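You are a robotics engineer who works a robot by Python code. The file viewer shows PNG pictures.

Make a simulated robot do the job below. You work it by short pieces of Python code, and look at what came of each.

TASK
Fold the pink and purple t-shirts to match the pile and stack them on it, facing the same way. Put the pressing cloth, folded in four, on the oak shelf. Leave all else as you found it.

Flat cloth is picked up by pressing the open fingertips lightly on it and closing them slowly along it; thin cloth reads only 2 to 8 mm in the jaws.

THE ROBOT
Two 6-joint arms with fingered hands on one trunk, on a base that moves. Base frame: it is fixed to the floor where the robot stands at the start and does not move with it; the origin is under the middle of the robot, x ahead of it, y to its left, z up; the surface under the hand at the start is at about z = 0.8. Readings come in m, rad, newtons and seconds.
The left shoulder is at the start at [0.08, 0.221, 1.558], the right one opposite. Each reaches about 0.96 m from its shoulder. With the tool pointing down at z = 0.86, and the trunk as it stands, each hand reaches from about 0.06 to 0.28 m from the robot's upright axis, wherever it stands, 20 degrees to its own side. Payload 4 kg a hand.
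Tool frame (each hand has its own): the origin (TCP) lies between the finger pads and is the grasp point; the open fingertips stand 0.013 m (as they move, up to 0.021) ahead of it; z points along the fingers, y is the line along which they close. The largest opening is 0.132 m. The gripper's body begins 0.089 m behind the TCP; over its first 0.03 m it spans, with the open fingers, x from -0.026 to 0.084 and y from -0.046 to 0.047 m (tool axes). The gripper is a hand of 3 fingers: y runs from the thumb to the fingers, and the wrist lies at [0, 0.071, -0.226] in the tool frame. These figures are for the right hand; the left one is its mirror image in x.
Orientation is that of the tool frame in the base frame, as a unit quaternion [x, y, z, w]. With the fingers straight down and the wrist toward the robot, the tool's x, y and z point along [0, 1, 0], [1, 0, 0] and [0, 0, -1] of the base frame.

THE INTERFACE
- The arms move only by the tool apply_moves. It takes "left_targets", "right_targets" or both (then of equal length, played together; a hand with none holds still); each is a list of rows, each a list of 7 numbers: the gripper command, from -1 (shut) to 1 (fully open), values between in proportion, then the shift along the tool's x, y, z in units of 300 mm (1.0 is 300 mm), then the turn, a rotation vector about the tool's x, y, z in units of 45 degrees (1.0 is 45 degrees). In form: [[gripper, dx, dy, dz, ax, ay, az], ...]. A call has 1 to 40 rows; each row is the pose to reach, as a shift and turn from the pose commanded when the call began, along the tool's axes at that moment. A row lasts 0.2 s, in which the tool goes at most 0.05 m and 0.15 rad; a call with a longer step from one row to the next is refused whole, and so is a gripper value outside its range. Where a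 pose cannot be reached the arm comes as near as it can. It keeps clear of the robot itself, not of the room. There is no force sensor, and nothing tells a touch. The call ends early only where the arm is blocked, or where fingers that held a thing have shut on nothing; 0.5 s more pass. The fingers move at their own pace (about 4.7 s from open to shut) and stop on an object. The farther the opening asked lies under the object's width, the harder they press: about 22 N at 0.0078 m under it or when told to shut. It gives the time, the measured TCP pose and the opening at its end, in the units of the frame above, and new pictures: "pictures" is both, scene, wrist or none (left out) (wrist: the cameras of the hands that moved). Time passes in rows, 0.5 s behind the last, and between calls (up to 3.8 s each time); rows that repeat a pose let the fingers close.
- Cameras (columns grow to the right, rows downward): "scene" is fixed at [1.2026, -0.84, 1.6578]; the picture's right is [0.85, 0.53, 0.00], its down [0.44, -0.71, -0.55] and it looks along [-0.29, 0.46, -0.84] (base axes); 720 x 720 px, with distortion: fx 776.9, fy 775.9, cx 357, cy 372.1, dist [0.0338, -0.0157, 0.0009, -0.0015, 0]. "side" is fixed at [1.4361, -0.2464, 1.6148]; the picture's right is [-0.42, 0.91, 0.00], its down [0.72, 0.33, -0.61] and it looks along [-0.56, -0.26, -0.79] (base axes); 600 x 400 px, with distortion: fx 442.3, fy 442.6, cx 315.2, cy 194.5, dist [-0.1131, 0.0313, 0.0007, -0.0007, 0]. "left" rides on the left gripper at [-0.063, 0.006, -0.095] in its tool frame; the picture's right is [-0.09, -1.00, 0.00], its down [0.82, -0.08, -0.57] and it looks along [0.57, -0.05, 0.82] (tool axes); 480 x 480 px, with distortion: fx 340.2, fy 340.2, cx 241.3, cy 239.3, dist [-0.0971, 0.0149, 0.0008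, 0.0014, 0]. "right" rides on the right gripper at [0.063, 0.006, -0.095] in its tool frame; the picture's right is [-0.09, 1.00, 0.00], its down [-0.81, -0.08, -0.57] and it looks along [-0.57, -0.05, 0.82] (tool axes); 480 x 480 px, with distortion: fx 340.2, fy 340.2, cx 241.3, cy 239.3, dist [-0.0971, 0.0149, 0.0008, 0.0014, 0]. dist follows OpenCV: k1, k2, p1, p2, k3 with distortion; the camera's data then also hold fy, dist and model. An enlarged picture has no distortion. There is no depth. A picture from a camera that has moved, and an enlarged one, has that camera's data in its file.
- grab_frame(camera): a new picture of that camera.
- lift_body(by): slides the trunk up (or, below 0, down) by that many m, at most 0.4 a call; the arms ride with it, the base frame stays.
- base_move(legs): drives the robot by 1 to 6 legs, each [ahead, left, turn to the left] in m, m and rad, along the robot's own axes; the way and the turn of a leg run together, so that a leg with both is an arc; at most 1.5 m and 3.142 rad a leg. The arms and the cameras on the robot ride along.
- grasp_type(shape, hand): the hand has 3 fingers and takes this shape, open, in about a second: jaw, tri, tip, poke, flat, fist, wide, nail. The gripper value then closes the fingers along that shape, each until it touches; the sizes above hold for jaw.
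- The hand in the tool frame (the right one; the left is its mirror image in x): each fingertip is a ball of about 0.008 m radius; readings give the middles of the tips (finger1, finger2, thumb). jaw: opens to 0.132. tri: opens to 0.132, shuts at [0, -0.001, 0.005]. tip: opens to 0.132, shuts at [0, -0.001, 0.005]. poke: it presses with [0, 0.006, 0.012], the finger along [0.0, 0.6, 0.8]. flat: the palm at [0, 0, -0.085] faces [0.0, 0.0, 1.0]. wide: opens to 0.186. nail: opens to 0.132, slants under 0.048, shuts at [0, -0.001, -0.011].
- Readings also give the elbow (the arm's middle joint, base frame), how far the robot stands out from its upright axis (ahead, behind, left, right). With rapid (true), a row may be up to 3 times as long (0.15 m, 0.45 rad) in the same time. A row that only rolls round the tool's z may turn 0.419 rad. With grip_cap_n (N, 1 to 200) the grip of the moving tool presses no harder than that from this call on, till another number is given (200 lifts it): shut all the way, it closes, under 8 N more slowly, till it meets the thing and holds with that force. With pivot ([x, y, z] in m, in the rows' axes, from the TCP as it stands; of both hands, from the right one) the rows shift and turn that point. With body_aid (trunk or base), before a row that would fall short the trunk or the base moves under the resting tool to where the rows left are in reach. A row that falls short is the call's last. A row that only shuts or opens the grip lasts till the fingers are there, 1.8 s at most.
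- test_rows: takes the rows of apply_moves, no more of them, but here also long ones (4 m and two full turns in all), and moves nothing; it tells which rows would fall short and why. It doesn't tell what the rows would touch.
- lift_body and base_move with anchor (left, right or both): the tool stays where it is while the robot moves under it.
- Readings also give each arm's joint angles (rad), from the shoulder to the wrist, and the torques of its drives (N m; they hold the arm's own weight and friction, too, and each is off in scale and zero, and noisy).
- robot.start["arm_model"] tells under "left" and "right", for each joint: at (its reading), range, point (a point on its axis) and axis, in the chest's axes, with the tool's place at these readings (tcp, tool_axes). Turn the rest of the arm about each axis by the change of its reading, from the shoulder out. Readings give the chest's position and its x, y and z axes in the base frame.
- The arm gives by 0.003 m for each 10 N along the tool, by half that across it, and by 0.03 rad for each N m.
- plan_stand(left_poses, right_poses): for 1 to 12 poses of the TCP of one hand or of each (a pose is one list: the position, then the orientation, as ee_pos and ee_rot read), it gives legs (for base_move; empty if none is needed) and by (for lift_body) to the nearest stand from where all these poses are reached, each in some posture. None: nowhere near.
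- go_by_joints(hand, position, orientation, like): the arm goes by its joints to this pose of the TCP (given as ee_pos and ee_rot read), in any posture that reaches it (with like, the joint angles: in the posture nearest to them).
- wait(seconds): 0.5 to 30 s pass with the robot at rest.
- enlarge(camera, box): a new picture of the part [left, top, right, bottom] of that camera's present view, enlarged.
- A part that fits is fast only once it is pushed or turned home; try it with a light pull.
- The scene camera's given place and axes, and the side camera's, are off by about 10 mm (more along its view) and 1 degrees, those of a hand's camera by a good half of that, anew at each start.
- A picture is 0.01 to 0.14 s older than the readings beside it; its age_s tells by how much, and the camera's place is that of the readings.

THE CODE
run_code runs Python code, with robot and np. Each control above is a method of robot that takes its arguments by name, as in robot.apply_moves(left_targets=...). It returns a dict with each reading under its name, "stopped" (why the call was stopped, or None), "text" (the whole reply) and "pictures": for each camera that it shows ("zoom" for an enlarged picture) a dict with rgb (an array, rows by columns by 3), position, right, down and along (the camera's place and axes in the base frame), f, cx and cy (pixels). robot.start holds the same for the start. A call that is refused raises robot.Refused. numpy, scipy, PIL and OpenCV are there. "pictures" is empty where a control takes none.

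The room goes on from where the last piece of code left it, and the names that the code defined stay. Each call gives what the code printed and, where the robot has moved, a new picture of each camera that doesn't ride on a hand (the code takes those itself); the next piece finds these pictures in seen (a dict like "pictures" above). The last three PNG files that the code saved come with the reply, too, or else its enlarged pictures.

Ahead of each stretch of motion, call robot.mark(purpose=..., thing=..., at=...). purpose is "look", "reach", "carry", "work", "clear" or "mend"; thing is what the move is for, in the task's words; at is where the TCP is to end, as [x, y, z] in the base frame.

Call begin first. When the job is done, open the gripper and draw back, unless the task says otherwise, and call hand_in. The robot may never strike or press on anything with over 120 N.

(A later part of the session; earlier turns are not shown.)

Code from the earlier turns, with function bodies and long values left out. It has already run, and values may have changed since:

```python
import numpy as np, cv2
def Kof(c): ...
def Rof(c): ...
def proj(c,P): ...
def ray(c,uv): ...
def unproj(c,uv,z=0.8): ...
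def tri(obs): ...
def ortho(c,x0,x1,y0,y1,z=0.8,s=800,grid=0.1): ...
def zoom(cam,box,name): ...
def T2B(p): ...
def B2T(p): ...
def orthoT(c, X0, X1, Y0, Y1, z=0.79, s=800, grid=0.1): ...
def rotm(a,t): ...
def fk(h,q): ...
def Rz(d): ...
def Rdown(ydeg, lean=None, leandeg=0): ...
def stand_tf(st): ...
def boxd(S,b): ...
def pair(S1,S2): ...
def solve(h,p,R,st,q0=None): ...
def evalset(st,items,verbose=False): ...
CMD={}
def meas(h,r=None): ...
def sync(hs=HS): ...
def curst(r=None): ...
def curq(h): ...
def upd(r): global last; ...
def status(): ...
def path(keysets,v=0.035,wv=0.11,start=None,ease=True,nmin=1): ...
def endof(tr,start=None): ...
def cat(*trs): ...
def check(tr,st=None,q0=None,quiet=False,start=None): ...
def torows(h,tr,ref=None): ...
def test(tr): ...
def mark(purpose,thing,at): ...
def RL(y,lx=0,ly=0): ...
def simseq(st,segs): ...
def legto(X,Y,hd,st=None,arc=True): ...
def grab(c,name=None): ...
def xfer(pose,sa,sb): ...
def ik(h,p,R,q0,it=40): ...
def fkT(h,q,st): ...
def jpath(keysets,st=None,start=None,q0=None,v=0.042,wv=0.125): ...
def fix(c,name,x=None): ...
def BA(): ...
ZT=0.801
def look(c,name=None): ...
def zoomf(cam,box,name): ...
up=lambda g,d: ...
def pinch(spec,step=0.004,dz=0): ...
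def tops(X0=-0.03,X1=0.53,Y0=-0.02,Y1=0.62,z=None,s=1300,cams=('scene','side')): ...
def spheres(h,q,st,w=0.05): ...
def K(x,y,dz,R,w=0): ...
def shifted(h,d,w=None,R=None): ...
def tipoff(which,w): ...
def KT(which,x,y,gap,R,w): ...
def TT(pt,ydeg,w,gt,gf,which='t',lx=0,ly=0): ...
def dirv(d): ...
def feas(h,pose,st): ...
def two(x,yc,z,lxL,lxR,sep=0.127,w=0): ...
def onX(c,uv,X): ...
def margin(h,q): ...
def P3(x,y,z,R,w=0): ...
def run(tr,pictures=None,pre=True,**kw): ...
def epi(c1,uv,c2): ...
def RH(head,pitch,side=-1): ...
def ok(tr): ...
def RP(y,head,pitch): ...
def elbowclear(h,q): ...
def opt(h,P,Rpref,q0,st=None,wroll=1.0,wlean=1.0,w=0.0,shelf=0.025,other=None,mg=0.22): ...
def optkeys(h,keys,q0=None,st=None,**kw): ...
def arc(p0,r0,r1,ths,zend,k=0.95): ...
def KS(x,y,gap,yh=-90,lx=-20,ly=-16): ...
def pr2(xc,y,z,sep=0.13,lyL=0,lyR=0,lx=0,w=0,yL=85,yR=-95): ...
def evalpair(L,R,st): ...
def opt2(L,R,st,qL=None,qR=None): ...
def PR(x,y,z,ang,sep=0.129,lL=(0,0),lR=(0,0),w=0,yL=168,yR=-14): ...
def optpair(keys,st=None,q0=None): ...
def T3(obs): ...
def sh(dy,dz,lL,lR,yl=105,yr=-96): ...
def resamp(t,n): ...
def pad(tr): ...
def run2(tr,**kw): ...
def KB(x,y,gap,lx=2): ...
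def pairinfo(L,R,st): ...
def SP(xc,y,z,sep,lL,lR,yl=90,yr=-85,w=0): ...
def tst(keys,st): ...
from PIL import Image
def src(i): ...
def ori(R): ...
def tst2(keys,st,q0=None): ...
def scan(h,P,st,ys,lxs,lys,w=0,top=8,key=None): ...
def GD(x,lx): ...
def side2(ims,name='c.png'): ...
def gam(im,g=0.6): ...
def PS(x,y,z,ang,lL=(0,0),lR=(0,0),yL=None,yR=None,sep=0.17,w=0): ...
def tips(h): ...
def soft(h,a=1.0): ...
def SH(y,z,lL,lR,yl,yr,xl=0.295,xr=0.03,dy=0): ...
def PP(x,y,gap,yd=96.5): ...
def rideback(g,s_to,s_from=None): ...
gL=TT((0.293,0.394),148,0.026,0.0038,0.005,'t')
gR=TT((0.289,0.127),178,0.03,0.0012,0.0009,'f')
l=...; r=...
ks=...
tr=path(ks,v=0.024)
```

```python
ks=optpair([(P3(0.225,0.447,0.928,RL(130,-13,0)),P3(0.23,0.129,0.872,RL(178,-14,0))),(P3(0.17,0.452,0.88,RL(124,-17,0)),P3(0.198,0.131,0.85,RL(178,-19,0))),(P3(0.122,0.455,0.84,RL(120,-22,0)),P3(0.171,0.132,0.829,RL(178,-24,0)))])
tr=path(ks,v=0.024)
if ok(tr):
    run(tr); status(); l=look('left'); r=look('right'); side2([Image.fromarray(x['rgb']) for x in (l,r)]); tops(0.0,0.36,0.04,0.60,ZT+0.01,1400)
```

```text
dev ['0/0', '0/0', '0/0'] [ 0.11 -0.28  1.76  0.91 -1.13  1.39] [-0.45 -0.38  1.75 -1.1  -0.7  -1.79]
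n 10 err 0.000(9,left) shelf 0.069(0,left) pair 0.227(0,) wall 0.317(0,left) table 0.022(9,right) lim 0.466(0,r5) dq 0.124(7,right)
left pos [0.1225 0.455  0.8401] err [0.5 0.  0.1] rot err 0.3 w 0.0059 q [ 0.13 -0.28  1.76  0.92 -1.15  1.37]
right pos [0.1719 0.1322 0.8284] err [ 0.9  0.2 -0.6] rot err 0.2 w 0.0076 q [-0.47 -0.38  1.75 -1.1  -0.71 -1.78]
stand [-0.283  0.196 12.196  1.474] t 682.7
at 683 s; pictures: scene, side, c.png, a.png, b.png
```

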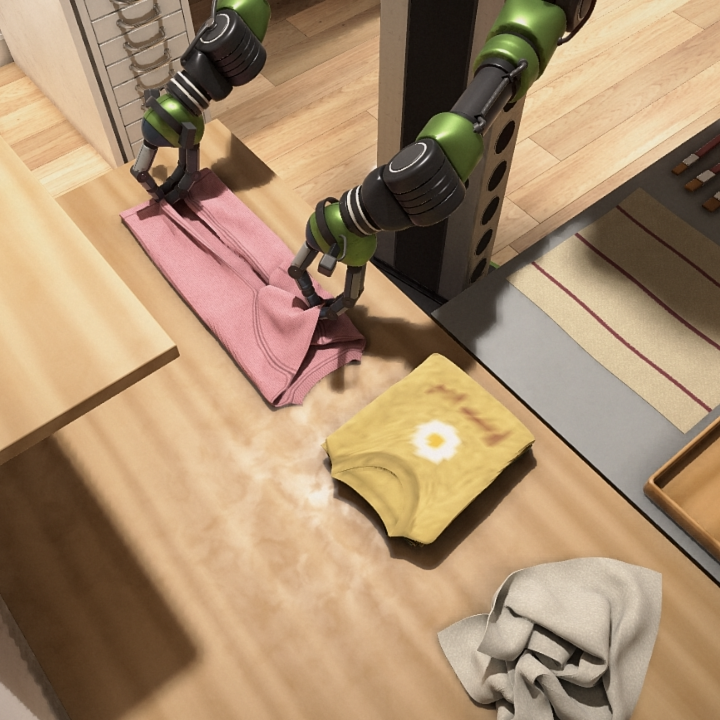

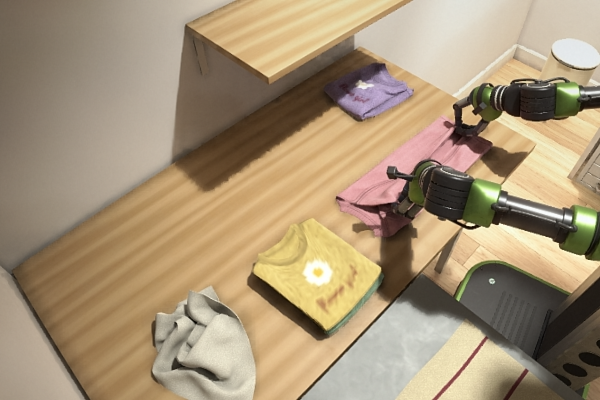

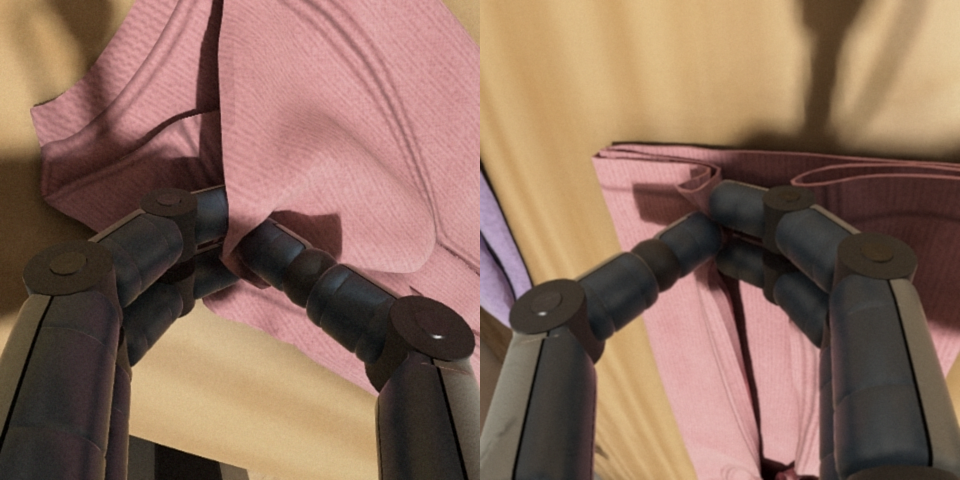

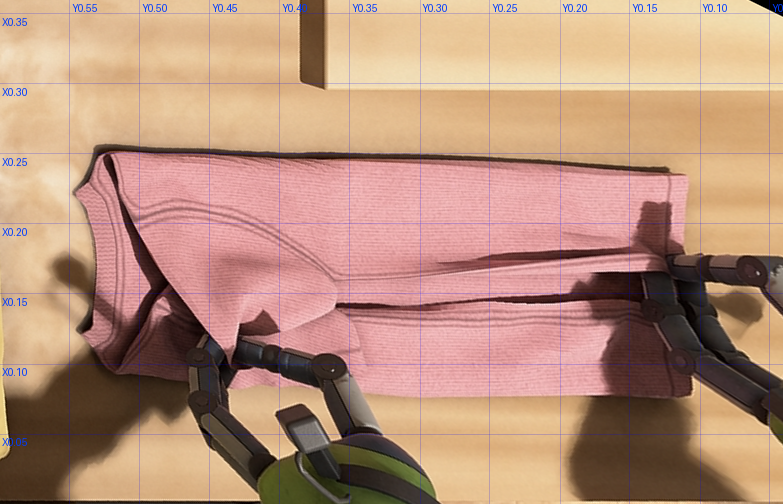

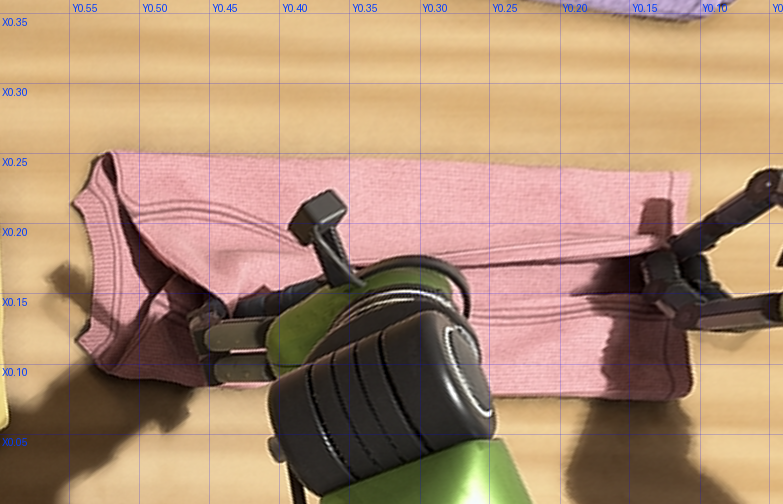

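```python
res=[]
for s in [curst(),(*curst()[:3],1.45),(*curst()[:3],1.50)]:
  out=[]
  for yr in (-70,-80,-90):
    for lr in (-8,-14,-20):
      for yl in (92,100):
        for ll in (0,7):
          gR=TT((0.113,0.484),yr,0.054,0.003,0.001,'f',lx=lr); gR=TT((0.113,0.484),yr,0.054,0.001,0.003,'f',lx=lr); gL=TT((0.232,0.486),yl,0.054,0.0035,0.0008,'t',lx=ll)
          p=pairinfo(gL,gR,s)
          if p and p[0]>8 and p[3]>0.1: out.append((abs(lr)+ll+abs(yr+90)*0.5,yr,lr,yl,ll,p))
  out.sort(); print(round(s[3],3),len(out)); [print('  ',o[1:]) for o in out[:4]]
```

```text
1.474 1
   (-70, -20, 92, 7, (12, 9, 14, np.float64(0.38), 72))
1.45 0
1.5 18
   (-90, -8, 92, 7, (11, 10, 14, np.float64(0.48), 72))
   (-80, -8, 92, 7, (14, 10, 14, np.float64(0.48), 72))
   (-90, -14, 92, 7, (16, 9, 14, np.float64(0.47), 72))
   (-70, -14, 92, 0, (9, 10, 14, np.float64(0.47), 97))
at 683 s; pictures: none, as the robot has not moved
```

```python
pl,Rl,_=CMD['left']; pr,Rr,_=CMD['right']
t2=path({'left':[(pl+np.array([-0.008,0.003,0.0]),Rl,0.026)],'right':[(pr+np.array([-0.012,0,0.001]),Rr,0.028)]},nmin=6,ease=False)
e=endof(t2)
ks=optpair([((pl+np.array([-0.034,-0.004,0.0]),RL(120,-12,0),0.028),(pr+np.array([-0.04,0,-0.001]),RL(178,-10,0),0.028)),
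            ((pl+np.array([-0.045,0.0,0.035]),RL(115,-8,2),0.03),(pr+np.array([-0.055,0.0,0.03]),RL(172,-6,0),0.03))])
t3=path(ks,start=e,v=0.026); e3=endof(t3); q3,_=check(cat(t2,t3),quiet=True)
tl=path({'left':[P3(0.16,0.49,0.895,RL(100,0,4),0.04),P3(0.232,0.525,0.862,RL(92,5,2),0.054)]},start=e3,v=0.02)
trr=jpath({'right':[P3(0.112,0.43,0.875,RL(-80,-16,-8),0.054)]},start=e3,q0=q3,wv=0.14,v=0.045)
t4=pad({'left':tl['left'],'right':trr['right']}); P=np.array([t[0] for t in trr['right']]); print(P.min(0).round(3),P.max(0).round(3))
q,res=check(cat(t2,t3,t4))
if res['err']<1e-3 and res['pair']>0.005 and P[:,2].min()>0.85:
    mark('clear','pink t-shirt',tuple(ks['right'][1][0])); run(cat(t2,t3))
    mark('reach','pink t-shirt, shoulders',(0.113,0.52,0.817)); run2(t4); r=upd(robot.lift_body(by=0.027)); sync(); status()
    l=look('left'); r=look('right'); side2([Image.fromarray(x['rgb']) for x in (l,r)]); tops(0.0,0.36,0.04,0.60,ZT+0.01,1400)
```

```text
dev ['0/0', '0/0'] [ 0.13 -0.25  1.9   0.78 -1.48  1.62] [-0.46 -0.4   1.96 -0.63 -1.04 -2.15]
[0.112 0.138 0.858] [0.218 0.43  0.95 ]
n 49 err 0.000(12,left) shelf 0.063(22,left) pair 0.060(40,) wall 0.295(22,left) table 0.021(5,right) lim 0.191(18,l4) dq 0.167(8,right)
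left pos [0.233  0.5257 0.8884] err [0. 0. 0.] rot err 0.0 w 0.0521 q [ 0.13  0.43  1.06  0.68 -1.78  1.34]
right pos [0.1131 0.4312 0.9016] err [0. 0. 0.] rot err 0.0 w 0.0521 q [-0.78  0.05  1.58  0.43 -0.89  2.13]
stand [-0.283  0.196 12.196  1.501] t 695.3
at 695 s; pictures: scene, side, c.png, a.png, b.png
```

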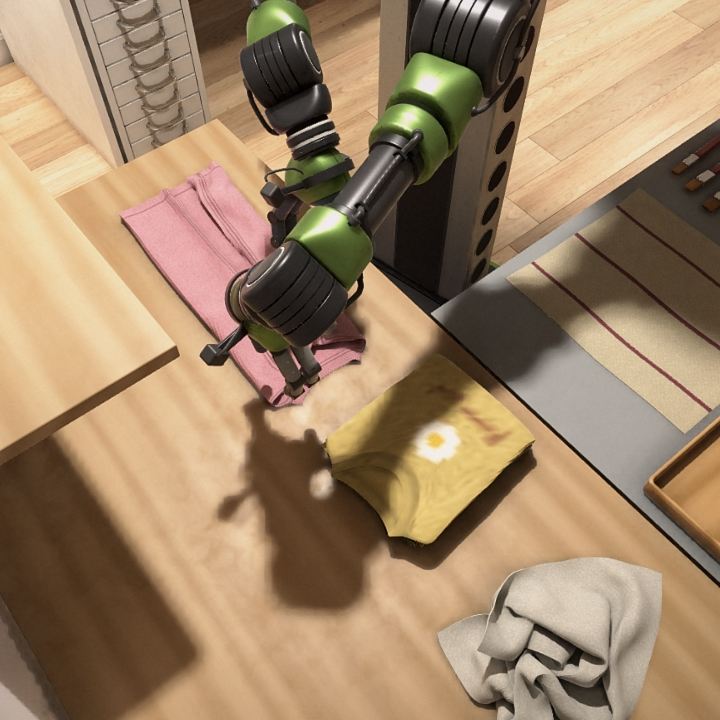

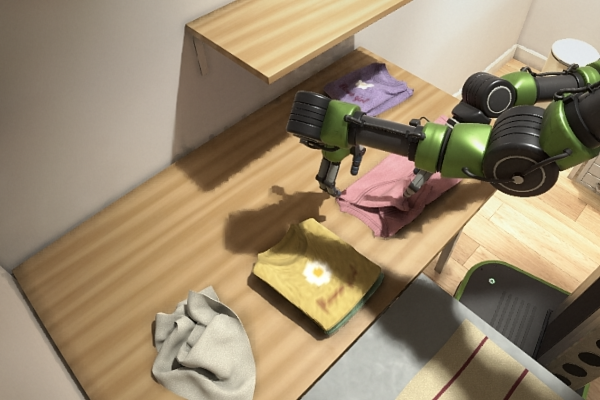

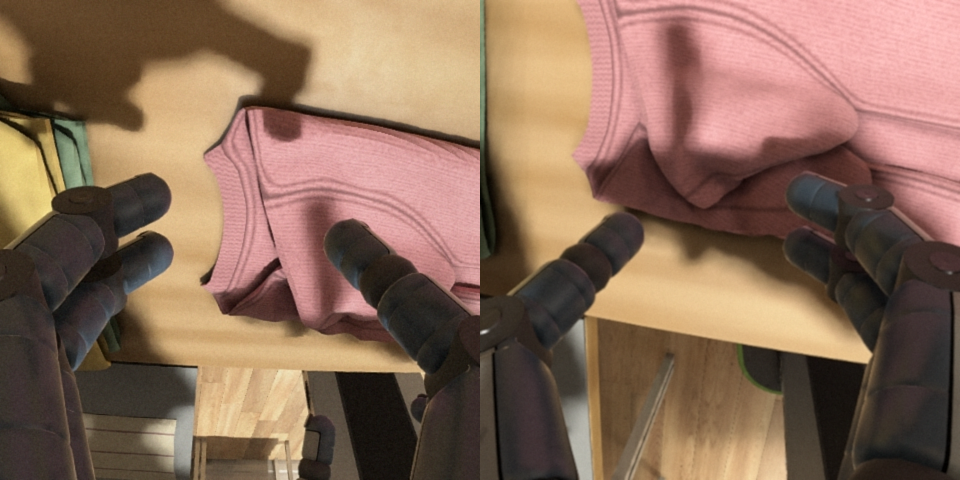

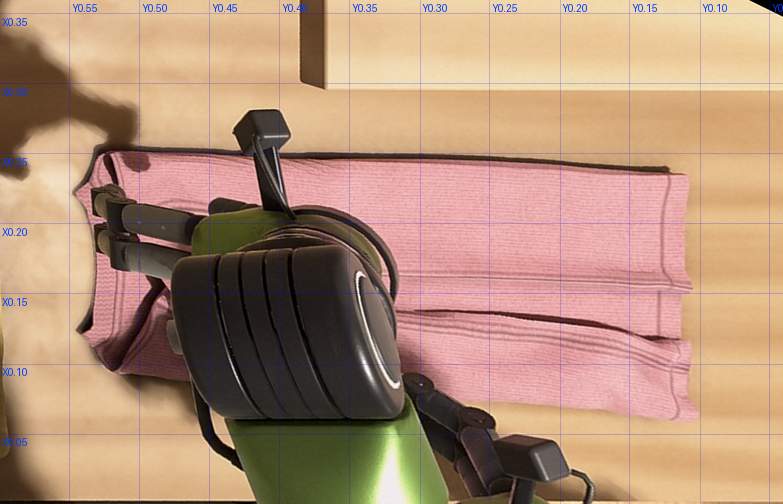

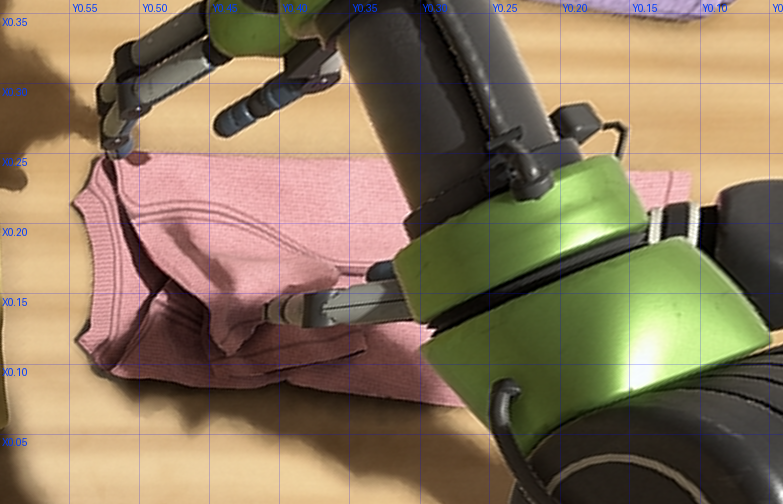

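```python
gR=TT((0.115,0.486),-82,0.052,0.0008,0.0026,'f',lx=-10); gL=TT((0.233,0.490),92,0.052,0.003,0.0008,'t',lx=7)
print(pairinfo(gL,gR,curst()))
tr=path({'left':[(gL[0]+np.array([0,0,0.03]),RL(92,6,2),0.052),gL,gL],'right':[P3(0.108,0.475,0.875,RL(-81,-17,-8),0.052),(gR[0]+np.array([-0.002,-0.006,0.024]),RL(-82,-14,-4),0.052),gR]},v=0.022)
if ok(tr):
    run(tr); print(tips('left'),tips('right')); l0=look('left'); r0=look('right')
    run(pinch({'left':-0.6,'right':0.6}),grip_cap_n=18); status(); l=look('left'); r=look('right')
    side2([Image.fromarray(x['rgb']) for x in (l0,r0)],'a.png'); side2([Image.fromarray(x['rgb']) for x in (l,r)],'b.png')
```

```text
(17, 10, 14, np.float64(0.49), 71)
n 8 err 0.000(0,right) shelf 0.060(1,left) pair 0.017(7,) wall 0.292(5,left) table 0.025(7,right) lim 0.255(0,l4) dq 0.175(6,right)
[[0.2418 0.5582 0.81  ]
 [0.2176 0.5575 0.813 ]
 [0.2332 0.4893 0.8137]] [[0.1254 0.4888 0.8175]
 [0.1021 0.4842 0.8132]
 [0.1038 0.5541 0.8118]]
left pos [0.2315 0.5103 0.8169] err [-1.3  0.7  0.8] rot err 0.4 w 0.0057 q [ 0.08  0.53  0.68  0.64 -1.55  1.23]
right pos [0.1101 0.5056 0.8168] err [-1.3  0.1  0.6] rot err 0.1 w 0.0082 q [-0.88  0.43  0.86  0.36 -0.72  2.25]
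stand [-0.283  0.196 12.196  1.501] t 700.8
at 701 s; pictures: scene, side, a.png, b.png
```

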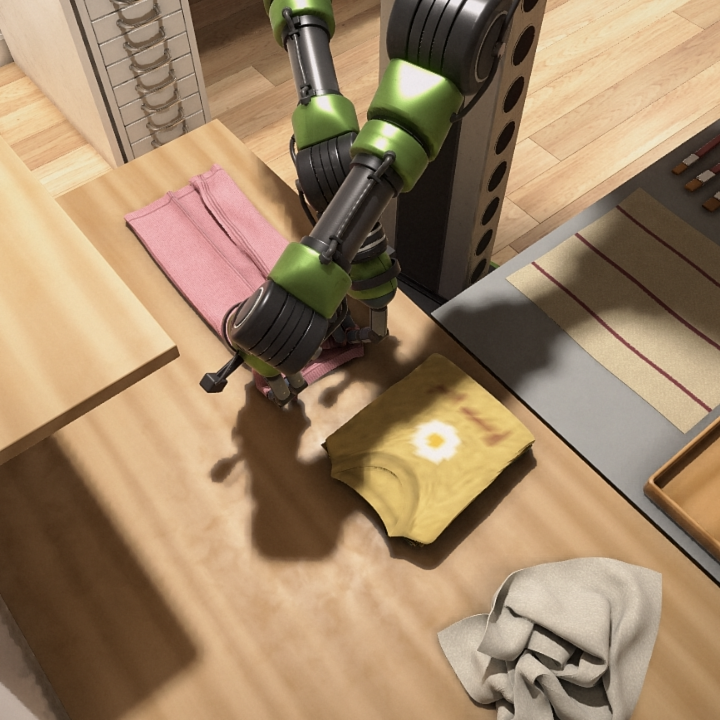

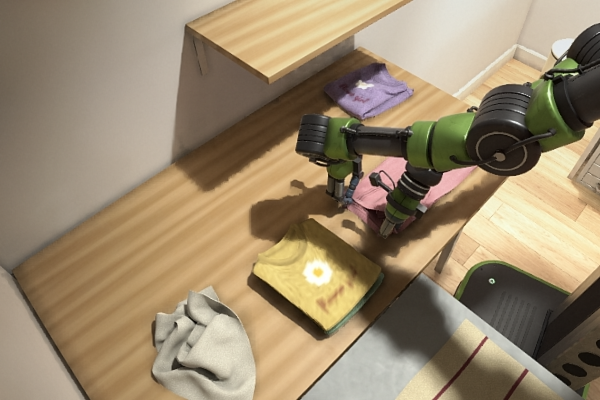

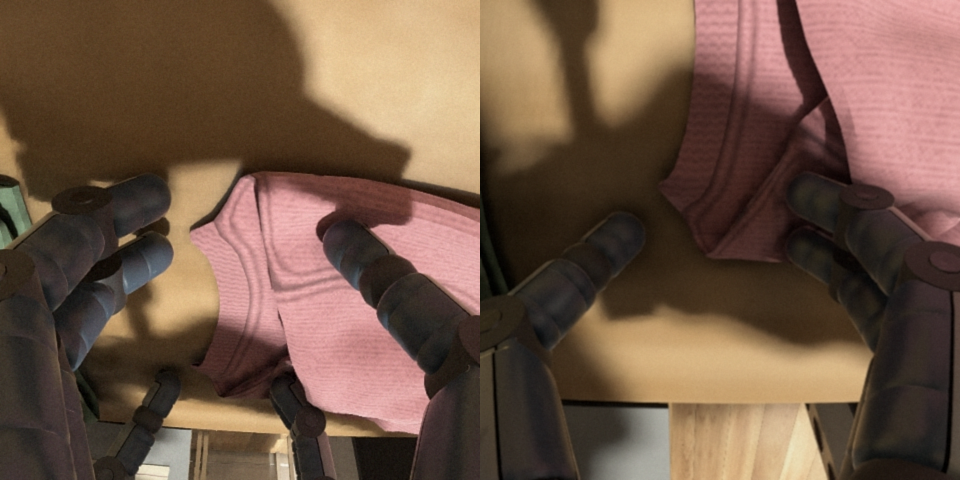

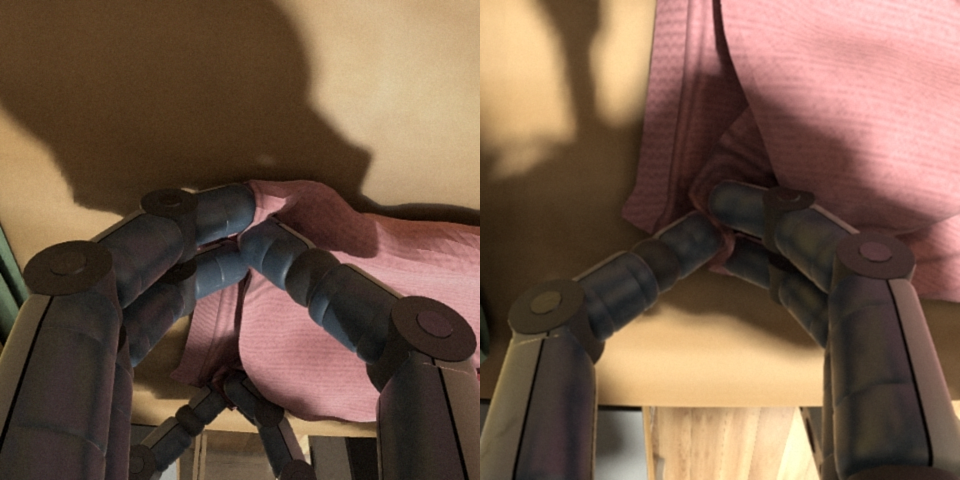

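```python
ks=optpair([SP(0.171,0.488,0.87,0.125,(4,5),(-16,-6),91,-80),SP(0.167,0.418,0.945,0.127,(-3,6),(-22,-8),90,-80),SP(0.162,0.332,0.985,0.128,(-7,4),(-22,-10)),
            SP(0.157,0.255,0.922,0.128,(-1,-6),(-15,-15)),SP(0.153,0.195,0.865,0.128,(3,-14),(-11,-21)),SP(0.151,0.150,0.835,0.128,(4,-18),(-10,-27))])
tr=path(ks,v=0.03)
if ok(tr):
    mark('work','pink t-shirt, fold in half',(0.087,0.15,0.835)); run(tr); status()
    l=look('left'); r=look('right'); side2([Image.fromarray(x['rgb']) for x in (l,r)]); tops(0.0,0.32,0.04,0.42,ZT+0.02,1800)
```

```text
dev ['0/0', '0/0', '0/0', '0/1', '0/1', '0/1'] [-0.74  0.63  0.6   0.41 -1.12  1.96] [ 0.27 -0.37  1.64  1.19 -1.45  1.05]
n 19 err 0.000(17,left) shelf 0.058(7,left) pair 0.017(0,) wall 0.292(0,left) table 0.023(18,right) lim 0.244(5,l4) dq 0.193(2,right)
left pos [0.2148 0.149  0.835 ] err [-0.2 -1.  -0. ] rot err 0.3 w 0.0048 q [-0.74  0.6   0.66  0.4  -1.15  1.98]
right pos [0.0865 0.1488 0.8364] err [-0.5 -1.2  1.4] rot err 0.5 w 0.0076 q [ 0.25 -0.39  1.66  1.19 -1.43  1.07]
stand [-0.283  0.196 12.196  1.501] t 708.9
at 709 s; pictures: scene, side, c.png, a.png, b.png
```

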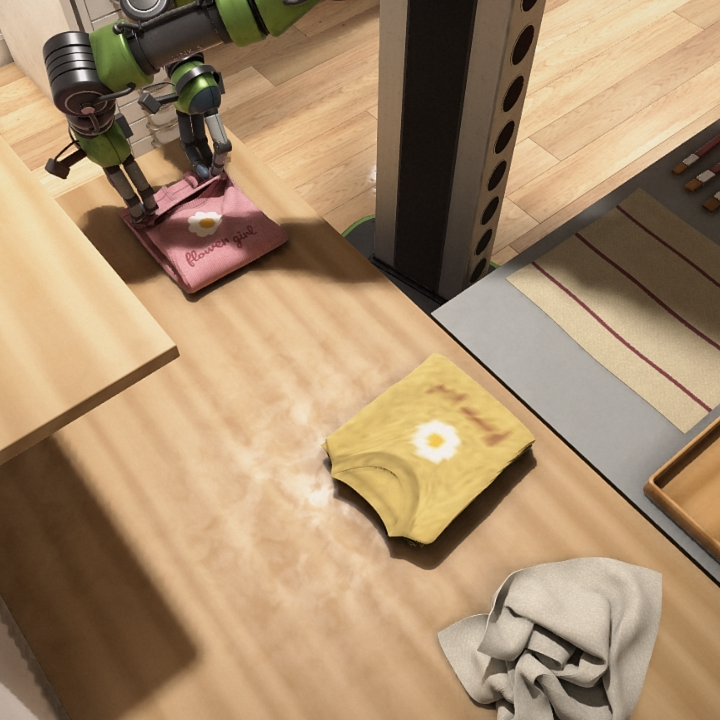

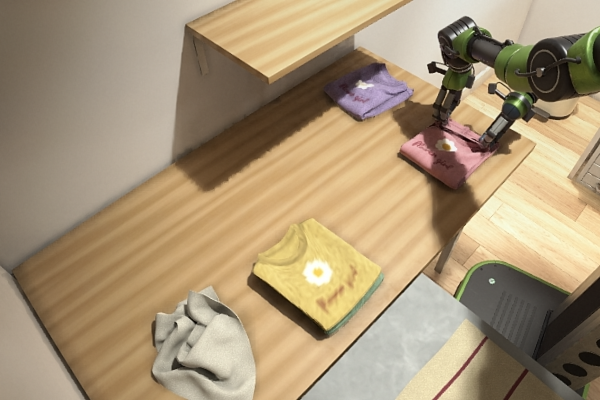

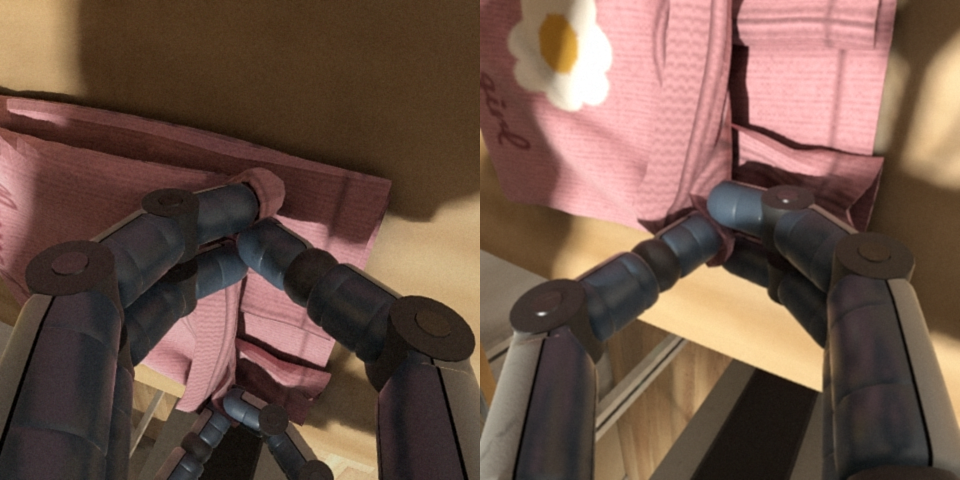

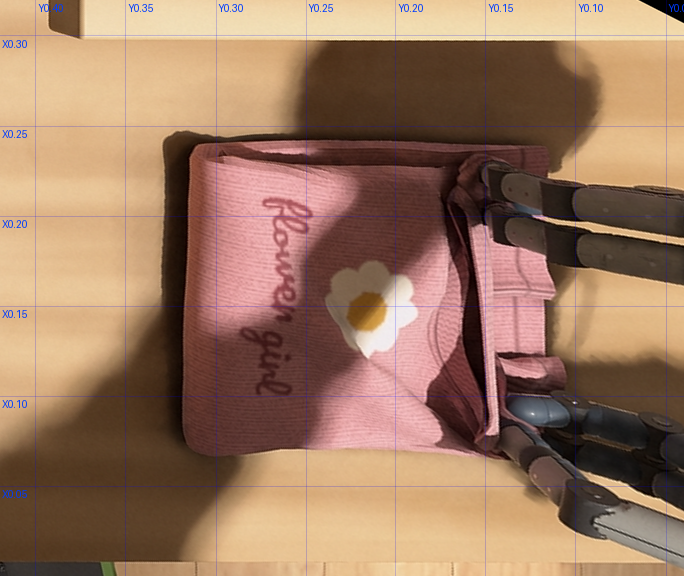

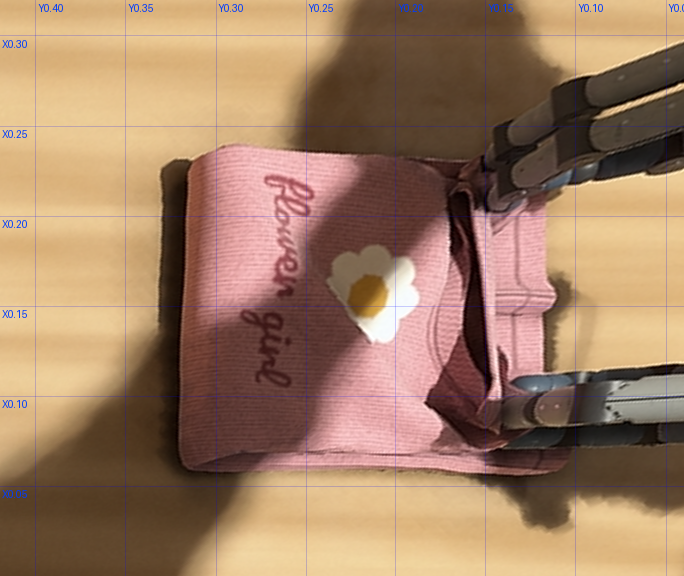

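```python
xc=0.151; sp=0.128
t2=path({'left':[(CMD['left'][0]+np.array([0,-0.013,0.002]),RL(90,3,-13),0.028)],'right':[(CMD['right'][0]+np.array([0,-0.013,0.002]),CMD['right'][1],0.028)]},nmin=7,ease=False)
ks=[SP(xc,0.100,0.836,sp,(2,-4),(-9,-20),w=0.028),SP(xc,0.078,0.842,sp,(2,0),(-8,-16),w=0.034),SP(xc,0.075,0.862,sp,(2,2),(-8,-16),w=0.045),SP(xc,0.11,0.885,sp,(3,4),(-6,-14),w=0.06)]
t3=path({'left':[k[0] for k in ks],'right':[k[1] for k in ks]},start=endof(t2),v=0.018)
if ok(cat(t2,t3)):
    mark('clear','pink t-shirt',tuple(ks[-1][1][0])); run(cat(t2,t3)); status()
    l=look('left'); r=look('right'); side2([Image.fromarray(x['rgb']) for x in (l,r)]); za,zb=tops(0.0,0.32,0.04,0.42,ZT+0.02,1800)
```

```text
n 16 err 0.000(7,left) shelf 0.083(15,left) pair 0.020(15,) wall 0.314(0,left) table 0.023(6,right) lim 0.352(12,r4) dq 0.105(12,left)
right hand would fall short: row 15 (row 15: the arm would meet the robot's body; short by 0.019 m and 0.017 rad; another posture of the arm reaches the last pose; with body_aid the robot looks for a place from which the rows are in reach)
left fingertips at the last pose, as now bent (base frame): [[0.481, -0.306, 0.881], [0.489, -0.283, 0.881], [0.475, -0.291, 0.884]]
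right fingertips at the las
at 709 s; pictures: scene, side
```

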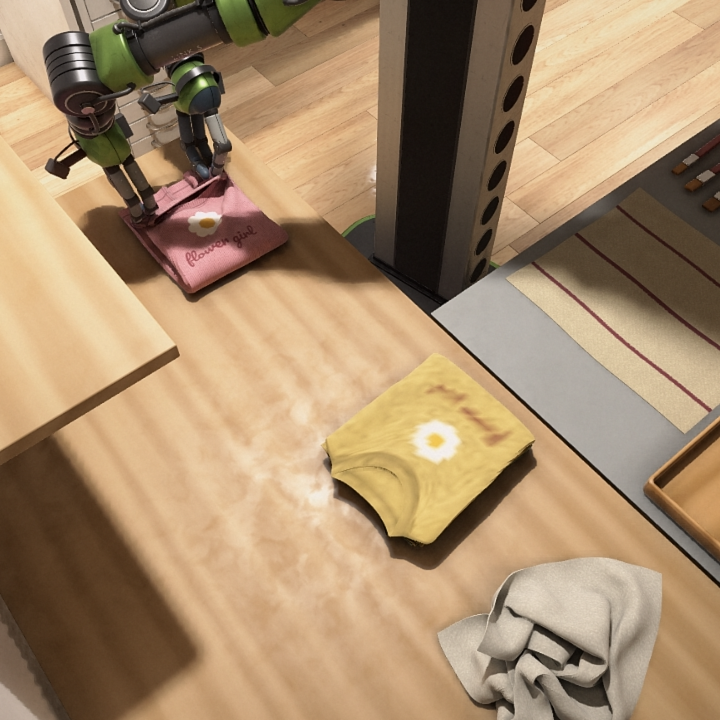

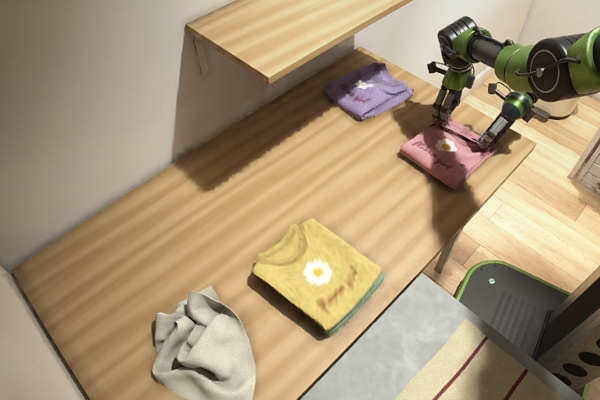

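```python
q,_=check(t2,quiet=True)
ks=optpair([SP(xc,0.100,0.836,sp,(2,-4),(-7,-20),yr=-88,w=0.028),SP(xc,0.078,0.842,sp,(3,0),(-4,-14),yr=-92,w=0.034),SP(xc,0.078,0.862,sp,(4,4),(-2,-13),yr=-96,w=0.045),SP(xc,0.11,0.882,sp,(5,6),(-2,-11),yr=-96,w=0.06)],q0=q)
t3=path(ks,start=endof(t2),v=0.018)
if ok(cat(t2,t3)):
    mark('clear','pink t-shirt',tuple(ks['right'][-1][0])); run(cat(t2,t3)); status()
    l=look('left'); r=look('right'); side2([Image.fromarray(x['rgb']) for x in (l,r)]); za,zb=tops(0.0,0.32,0.04,0.42,ZT+0.02,1800)
```

```text
dev ['0/2', '0/3', '0/1', '0/0'] [-0.65  0.47  0.95  0.81 -1.22  1.83] [ 0.22 -0.4   1.93  0.9  -1.45  1.59]
n 16 err 0.000(7,left) shelf 0.076(15,left) pair 0.025(11,) wall 0.312(15,left) table 0.023(6,right) lim 0.467(12,r4) dq 0.129(12,right)
right hand would fall short: row 14 (row 14: the arm would meet the robot's body; short by 0.009 m and 0.017 rad; another posture of the arm reaches the last pose; with body_aid the robot looks for a place from which the rows are in reach)
left fingertips at the last pose, as now bent (base frame): [[0.481, -0.306, 0.877], [0.489, -0.283, 0.878], [0.475, -0.291, 0.881]]
right fingertips at the las
at 709 s; pictures: scene, side
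```

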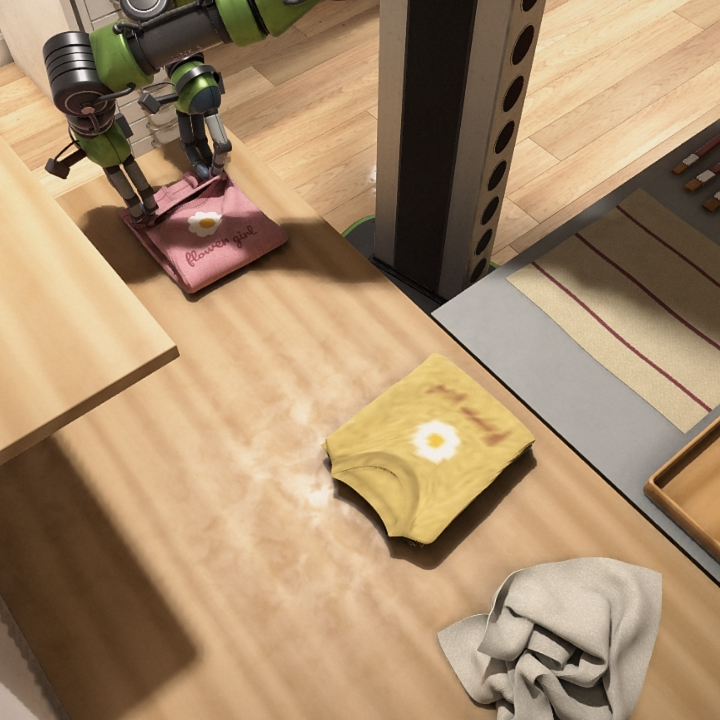

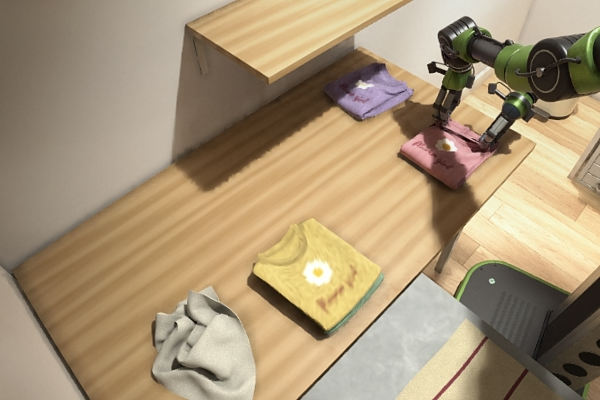

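```python
kk=[SP(xc,0.100,0.836,sp,(3,-3),(-5,-16),yr=-90,w=0.028),SP(xc,0.08,0.842,sp,(5,3),(-1,-8),yr=-96,w=0.034),SP(xc,0.082,0.862,sp,(6,7),(0,-5),yr=-100,w=0.045),SP(xc,0.115,0.882,sp,(6,8),(-1,-5),yr=-98,w=0.06)]
t3=path({'left':[k[0] for k in kk],'right':[k[1] for k in kk]},start=endof(t2),v=0.018)
qq=curq('right'); ec=[]
for g in cat(t2,t3)['right']: qq,_=solve('right',g[0],g[1],curst(),qq); ec.append(int(1000*elbowclear('right',qq)))
print(ec)
if ok(cat(t2,t3)):
    mark('clear','pink t-shirt',tuple(kk[-1][1][0])); run(cat(t2,t3)); status()
    l=look('left'); r=look('right'); side2([Image.fromarray(x['rgb']) for x in (l,r)]); za,zb=tops(0.0,0.32,0.04,0.42,ZT+0.02,1800)
```

```text
[61, 60, 59, 59, 58, 57, 56, 56, 55, 56, 57, 59, 63, 66, 71, 77, 79]
n 17 err 0.000(16,right) shelf 0.072(16,left) pair 0.017(11,) wall 0.310(14,left) table 0.023(6,right) lim 0.501(8,r4) dq 0.127(12,right)
left pos [0.2151 0.1143 0.8817] err [ 0.1 -0.7 -0.3] rot err 0.6 w 0.0596 q [-0.62  0.46  0.98  0.84 -1.25  1.82]
right pos [0.0866 0.1142 0.8831] err [-0.4 -0.8  1.1] rot err 0.4 w 0.0588 q [ 0.08 -0.4   1.97  0.76 -1.37  1.77]
stand [-0.283  0.196 12.196  1.501] t 713.4
at 713 s; pictures: scene, side, c.png, a.png, b.png
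```

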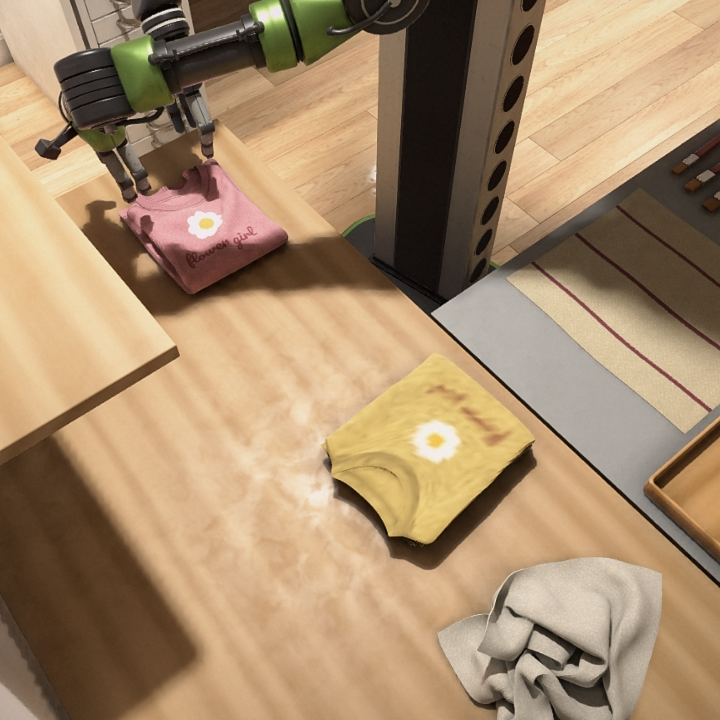

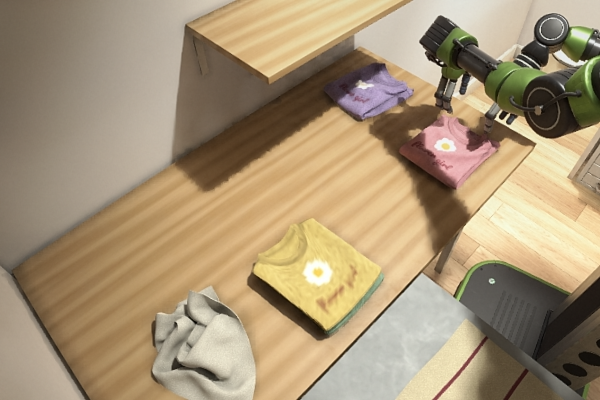

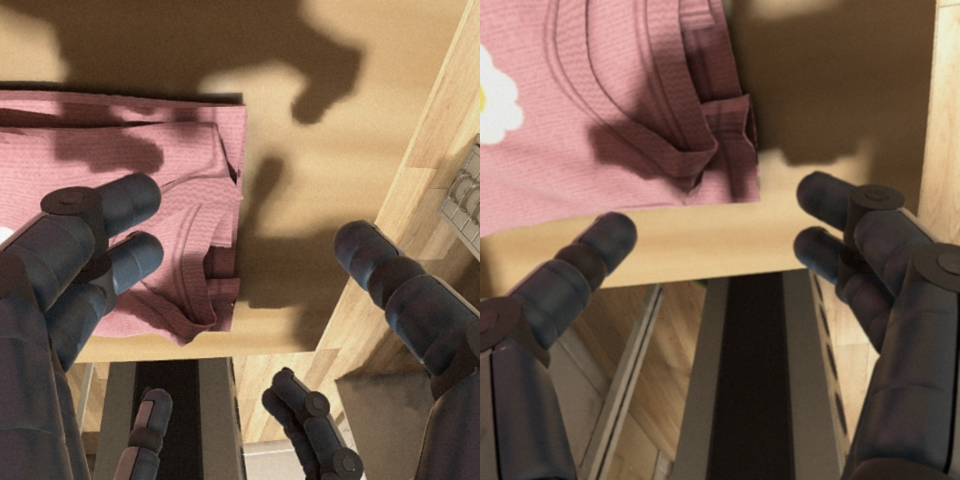

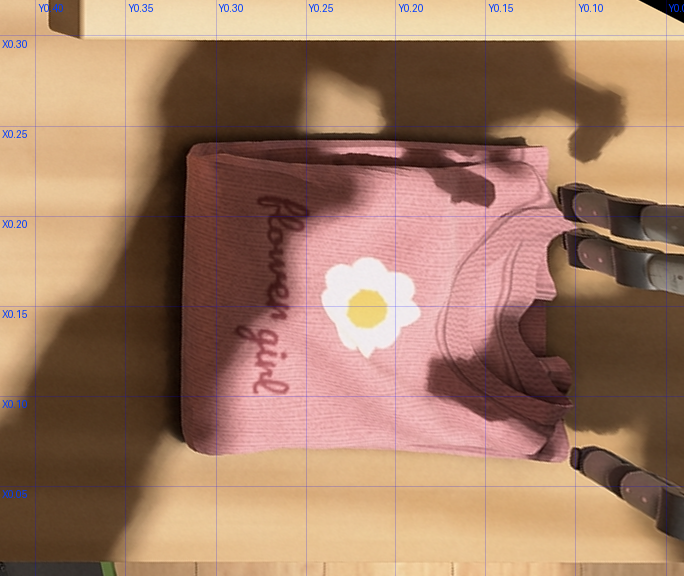

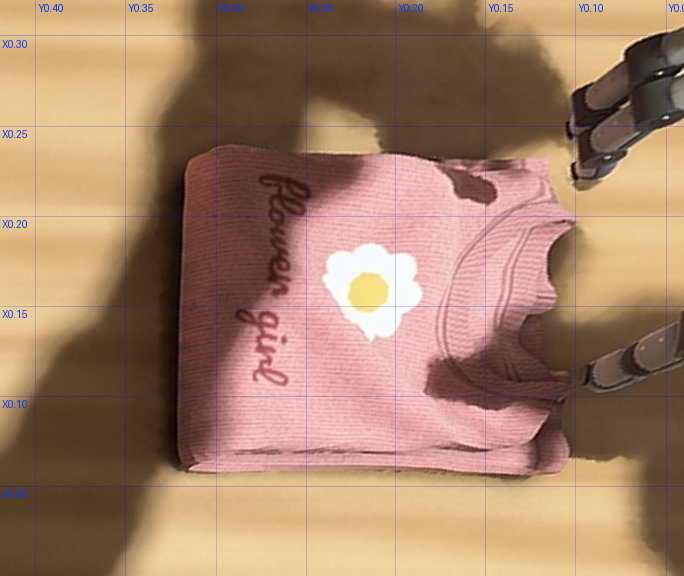

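```python
st=curst()
gL=TT((0.212,0.159),90,0.054,0.0006,0.005,'f',lx=3); gR=TT((0.090,0.159),-92,0.054,0.005,0.0006,'t',lx=-2)
print(pairinfo(gL,gR,st),elbowclear('right',solve('right',gR[0],gR[1],st)[0]))
def PK(x,y,z,ang,lL,lR,sep=0.124,yL=None,yR=None,w=0):
    d=np.r_[dirv(90+ang),0]*sep/2; c=np.array([x,y,z])
    return (c+d,RL(180+ang-4 if yL is None else yL,*lL),w),(c-d,RL(ang-6 if yR is None else yR,*lR),w)
liftk=[PK(0.151,0.17,0.87,-90,(4,12),(-3,2),yL=90,yR=-92),PK(0.151,0.24,0.96,-90,(-2,24),(-10,4),yL=90,yR=-90),PK(0.15,0.33,1.06,-80,(-15,28),(-22,0)),PK(0.13,0.50,1.14,-42,(-28,14),(-35,-12)),PK(0.07,0.697,1.17,3,(-28,6),(-34,-12))]
q=tst2(liftk,st,(curq('left'),curq('right')))
layk=[PK(0.07,0.697,1.04,3,(-28,6),(-34,-12)),PK(0.15,0.70,0.955,3,(-18,4),(-24,-12)),PK(0.21,0.703,0.864,3,(-8,3),(-12,-10))]
for cz in (1.37,1.34): tst2(layk,(*st[:3],cz),q)
```

```text
(2, 16, 17, np.float64(0.57), 97) 0.08801553172305848
[-0.283, 0.196, 12.196, 1.501]
    ((90, 4, 12), (-94, -9, -1), '')
    ((90, -2, 24), (-91, -12, 3), '')
    ((93, -16, 29), (-86, -22, 0), '')
    ((131, -29, 15), (-52, -35, -14), '')
    ((-180, -28, 7), (-15, -38, -19), '')
    [ 0.95  0.17  2.12  1.07 -1.59  2.45] [-1.09  0.7   1.4   0.15 -1.79  1.36]
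[-0.283, 0.196, 12.196, 1.37]
    ((-180, -28, 7), (-15, -38, -19), '')
    ((180, -18, 4), (-6, -24, -14), '')
    ((179, -8, 3), (-10, -23, -21), '')
    [ 0.56  0.34  1.48  0.62 -1.25  2.35] [-0.78  1.04  0.25  0.53 -1.19  0.79]
[-0.283, 0.196, 12.196, 1.34]
    ((-180, -28, 7), (-19, -41, -23), '')
    ((180, -18, 4), (-6, -24, -14), '')
    ((179, -8, 3), (-9, -20, -19), '')
    [ 0.56  0.35  1.55  0.61 -1.31  2.4 ] [-0.78  1.09  0.25  0.52 -1.3   0.84]
at 713 s; pictures: none, as the robot has not moved
```

```python
gL=TT((0.213,0.159),90,0.054,0.0006,0.005,'f',lx=5); gR=TT((0.089,0.159),-92,0.054,0.005,0.0006,'t',lx=-5)
print(pairinfo(gL,gR,st))
tr=path({'left':[(gL[0]+np.array([0.002,0,0.03]),RL(90,6,3),0.054),gL],'right':[(gR[0]+np.array([-0.001,0,0.03]),RL(-94,-4,-2),0.054),gR]},v=0.018)
if ok(tr):
    mark('reach','pink t-shirt, open end',tuple(gR[0])); run(tr); print(tips('left'),tips('right')); l0=look('left'); r0=look('right')
    run(pinch({'left':0.7,'right':-0.7}),grip_cap_n=18); status(); l=look('left'); r=look('right')
    side2([Image.fromarray(x['rgb']) for x in (l0,r0)],'a.png'); side2([Image.fromarray(x['rgb']) for x in (l,r)],'b.png')
```

```text
(14, 16, 17, np.float64(0.46), 89)
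n 6 err 0.000(0,right) shelf 0.073(0,left) pair 0.014(5,) wall 0.310(2,left) table 0.025(5,left) lim 0.462(5,l2) dq 0.117(4,left)
[[0.2259 0.1588 0.815 ]
 [0.2024 0.1576 0.818 ]
 [0.2137 0.0874 0.8109]] [[0.0983 0.0886 0.814 ]
 [0.0743 0.0892 0.8125]
 [0.0884 0.1591 0.8163]]
left pos [0.2137 0.1397 0.8181] err [ 0.3 -1.4  1.3] rot err 0.4 w 0.0139 q [-0.67  0.56  0.66  0.65 -1.1   1.79]
right pos [0.0874 0.1398 0.819 ] err [-0.7 -1.6  2.2] rot err 0.2 w 0.0128 q [-0.09 -0.36  1.76  0.73 -1.16  1.66]
stand [-0.283  0.196 12.196  1.501] t 718.6
at 719 s; pictures: scene, side, a.png, b.png
```

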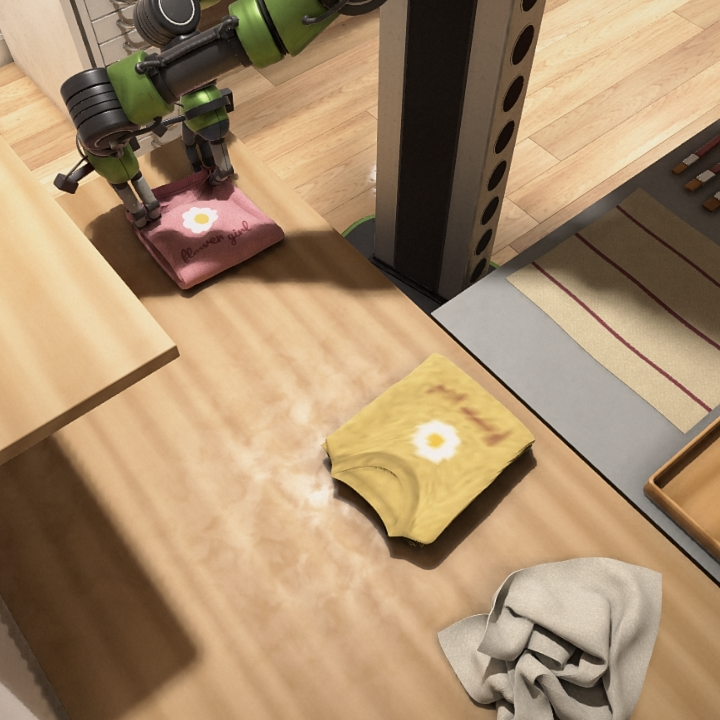

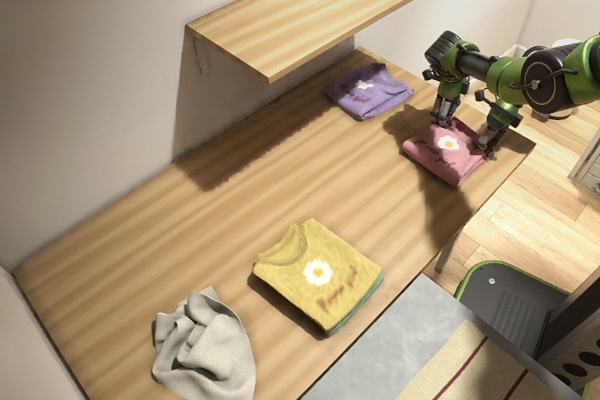

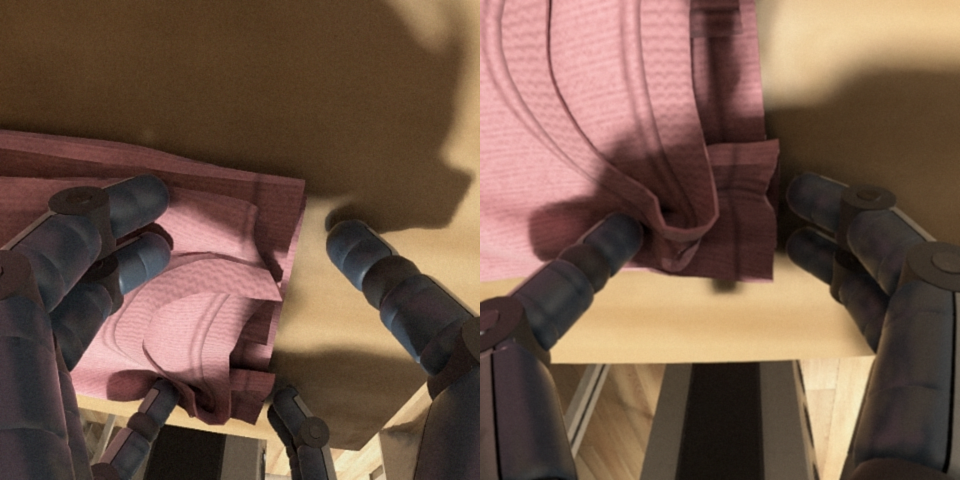

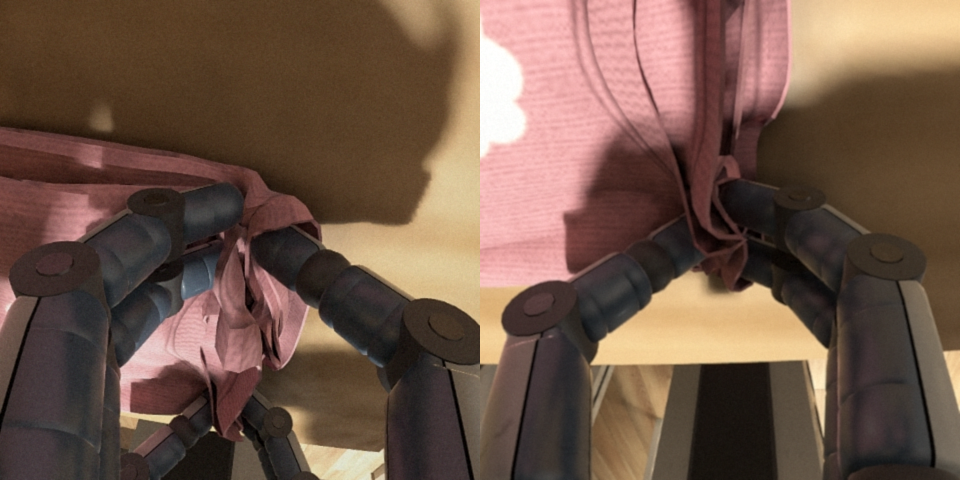

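```python
import inspect
a=look('scene','a.png'); b=look('side','b.png'); print(curst()); status()
```

```text
(np.float64(-0.28319182429206813), np.float64(0.19564130610413136), np.float64(12.196104371168474), 1.5009)
left pos [0.2137 0.1397 0.8181] err [ 0.3 -1.4  1.3] rot err 0.4 w 0.0139 q [-0.67  0.56  0.66  0.65 -1.1   1.79]
right pos [0.0874 0.1398 0.819 ] err [-0.7 -1.6  2.2] rot err 0.2 w 0.0128 q [-0.09 -0.36  1.76  0.73 -1.16  1.66]
stand [-0.283  0.196 12.196  1.501] t 718.6
at 719 s; pictures: a.png, b.png
```

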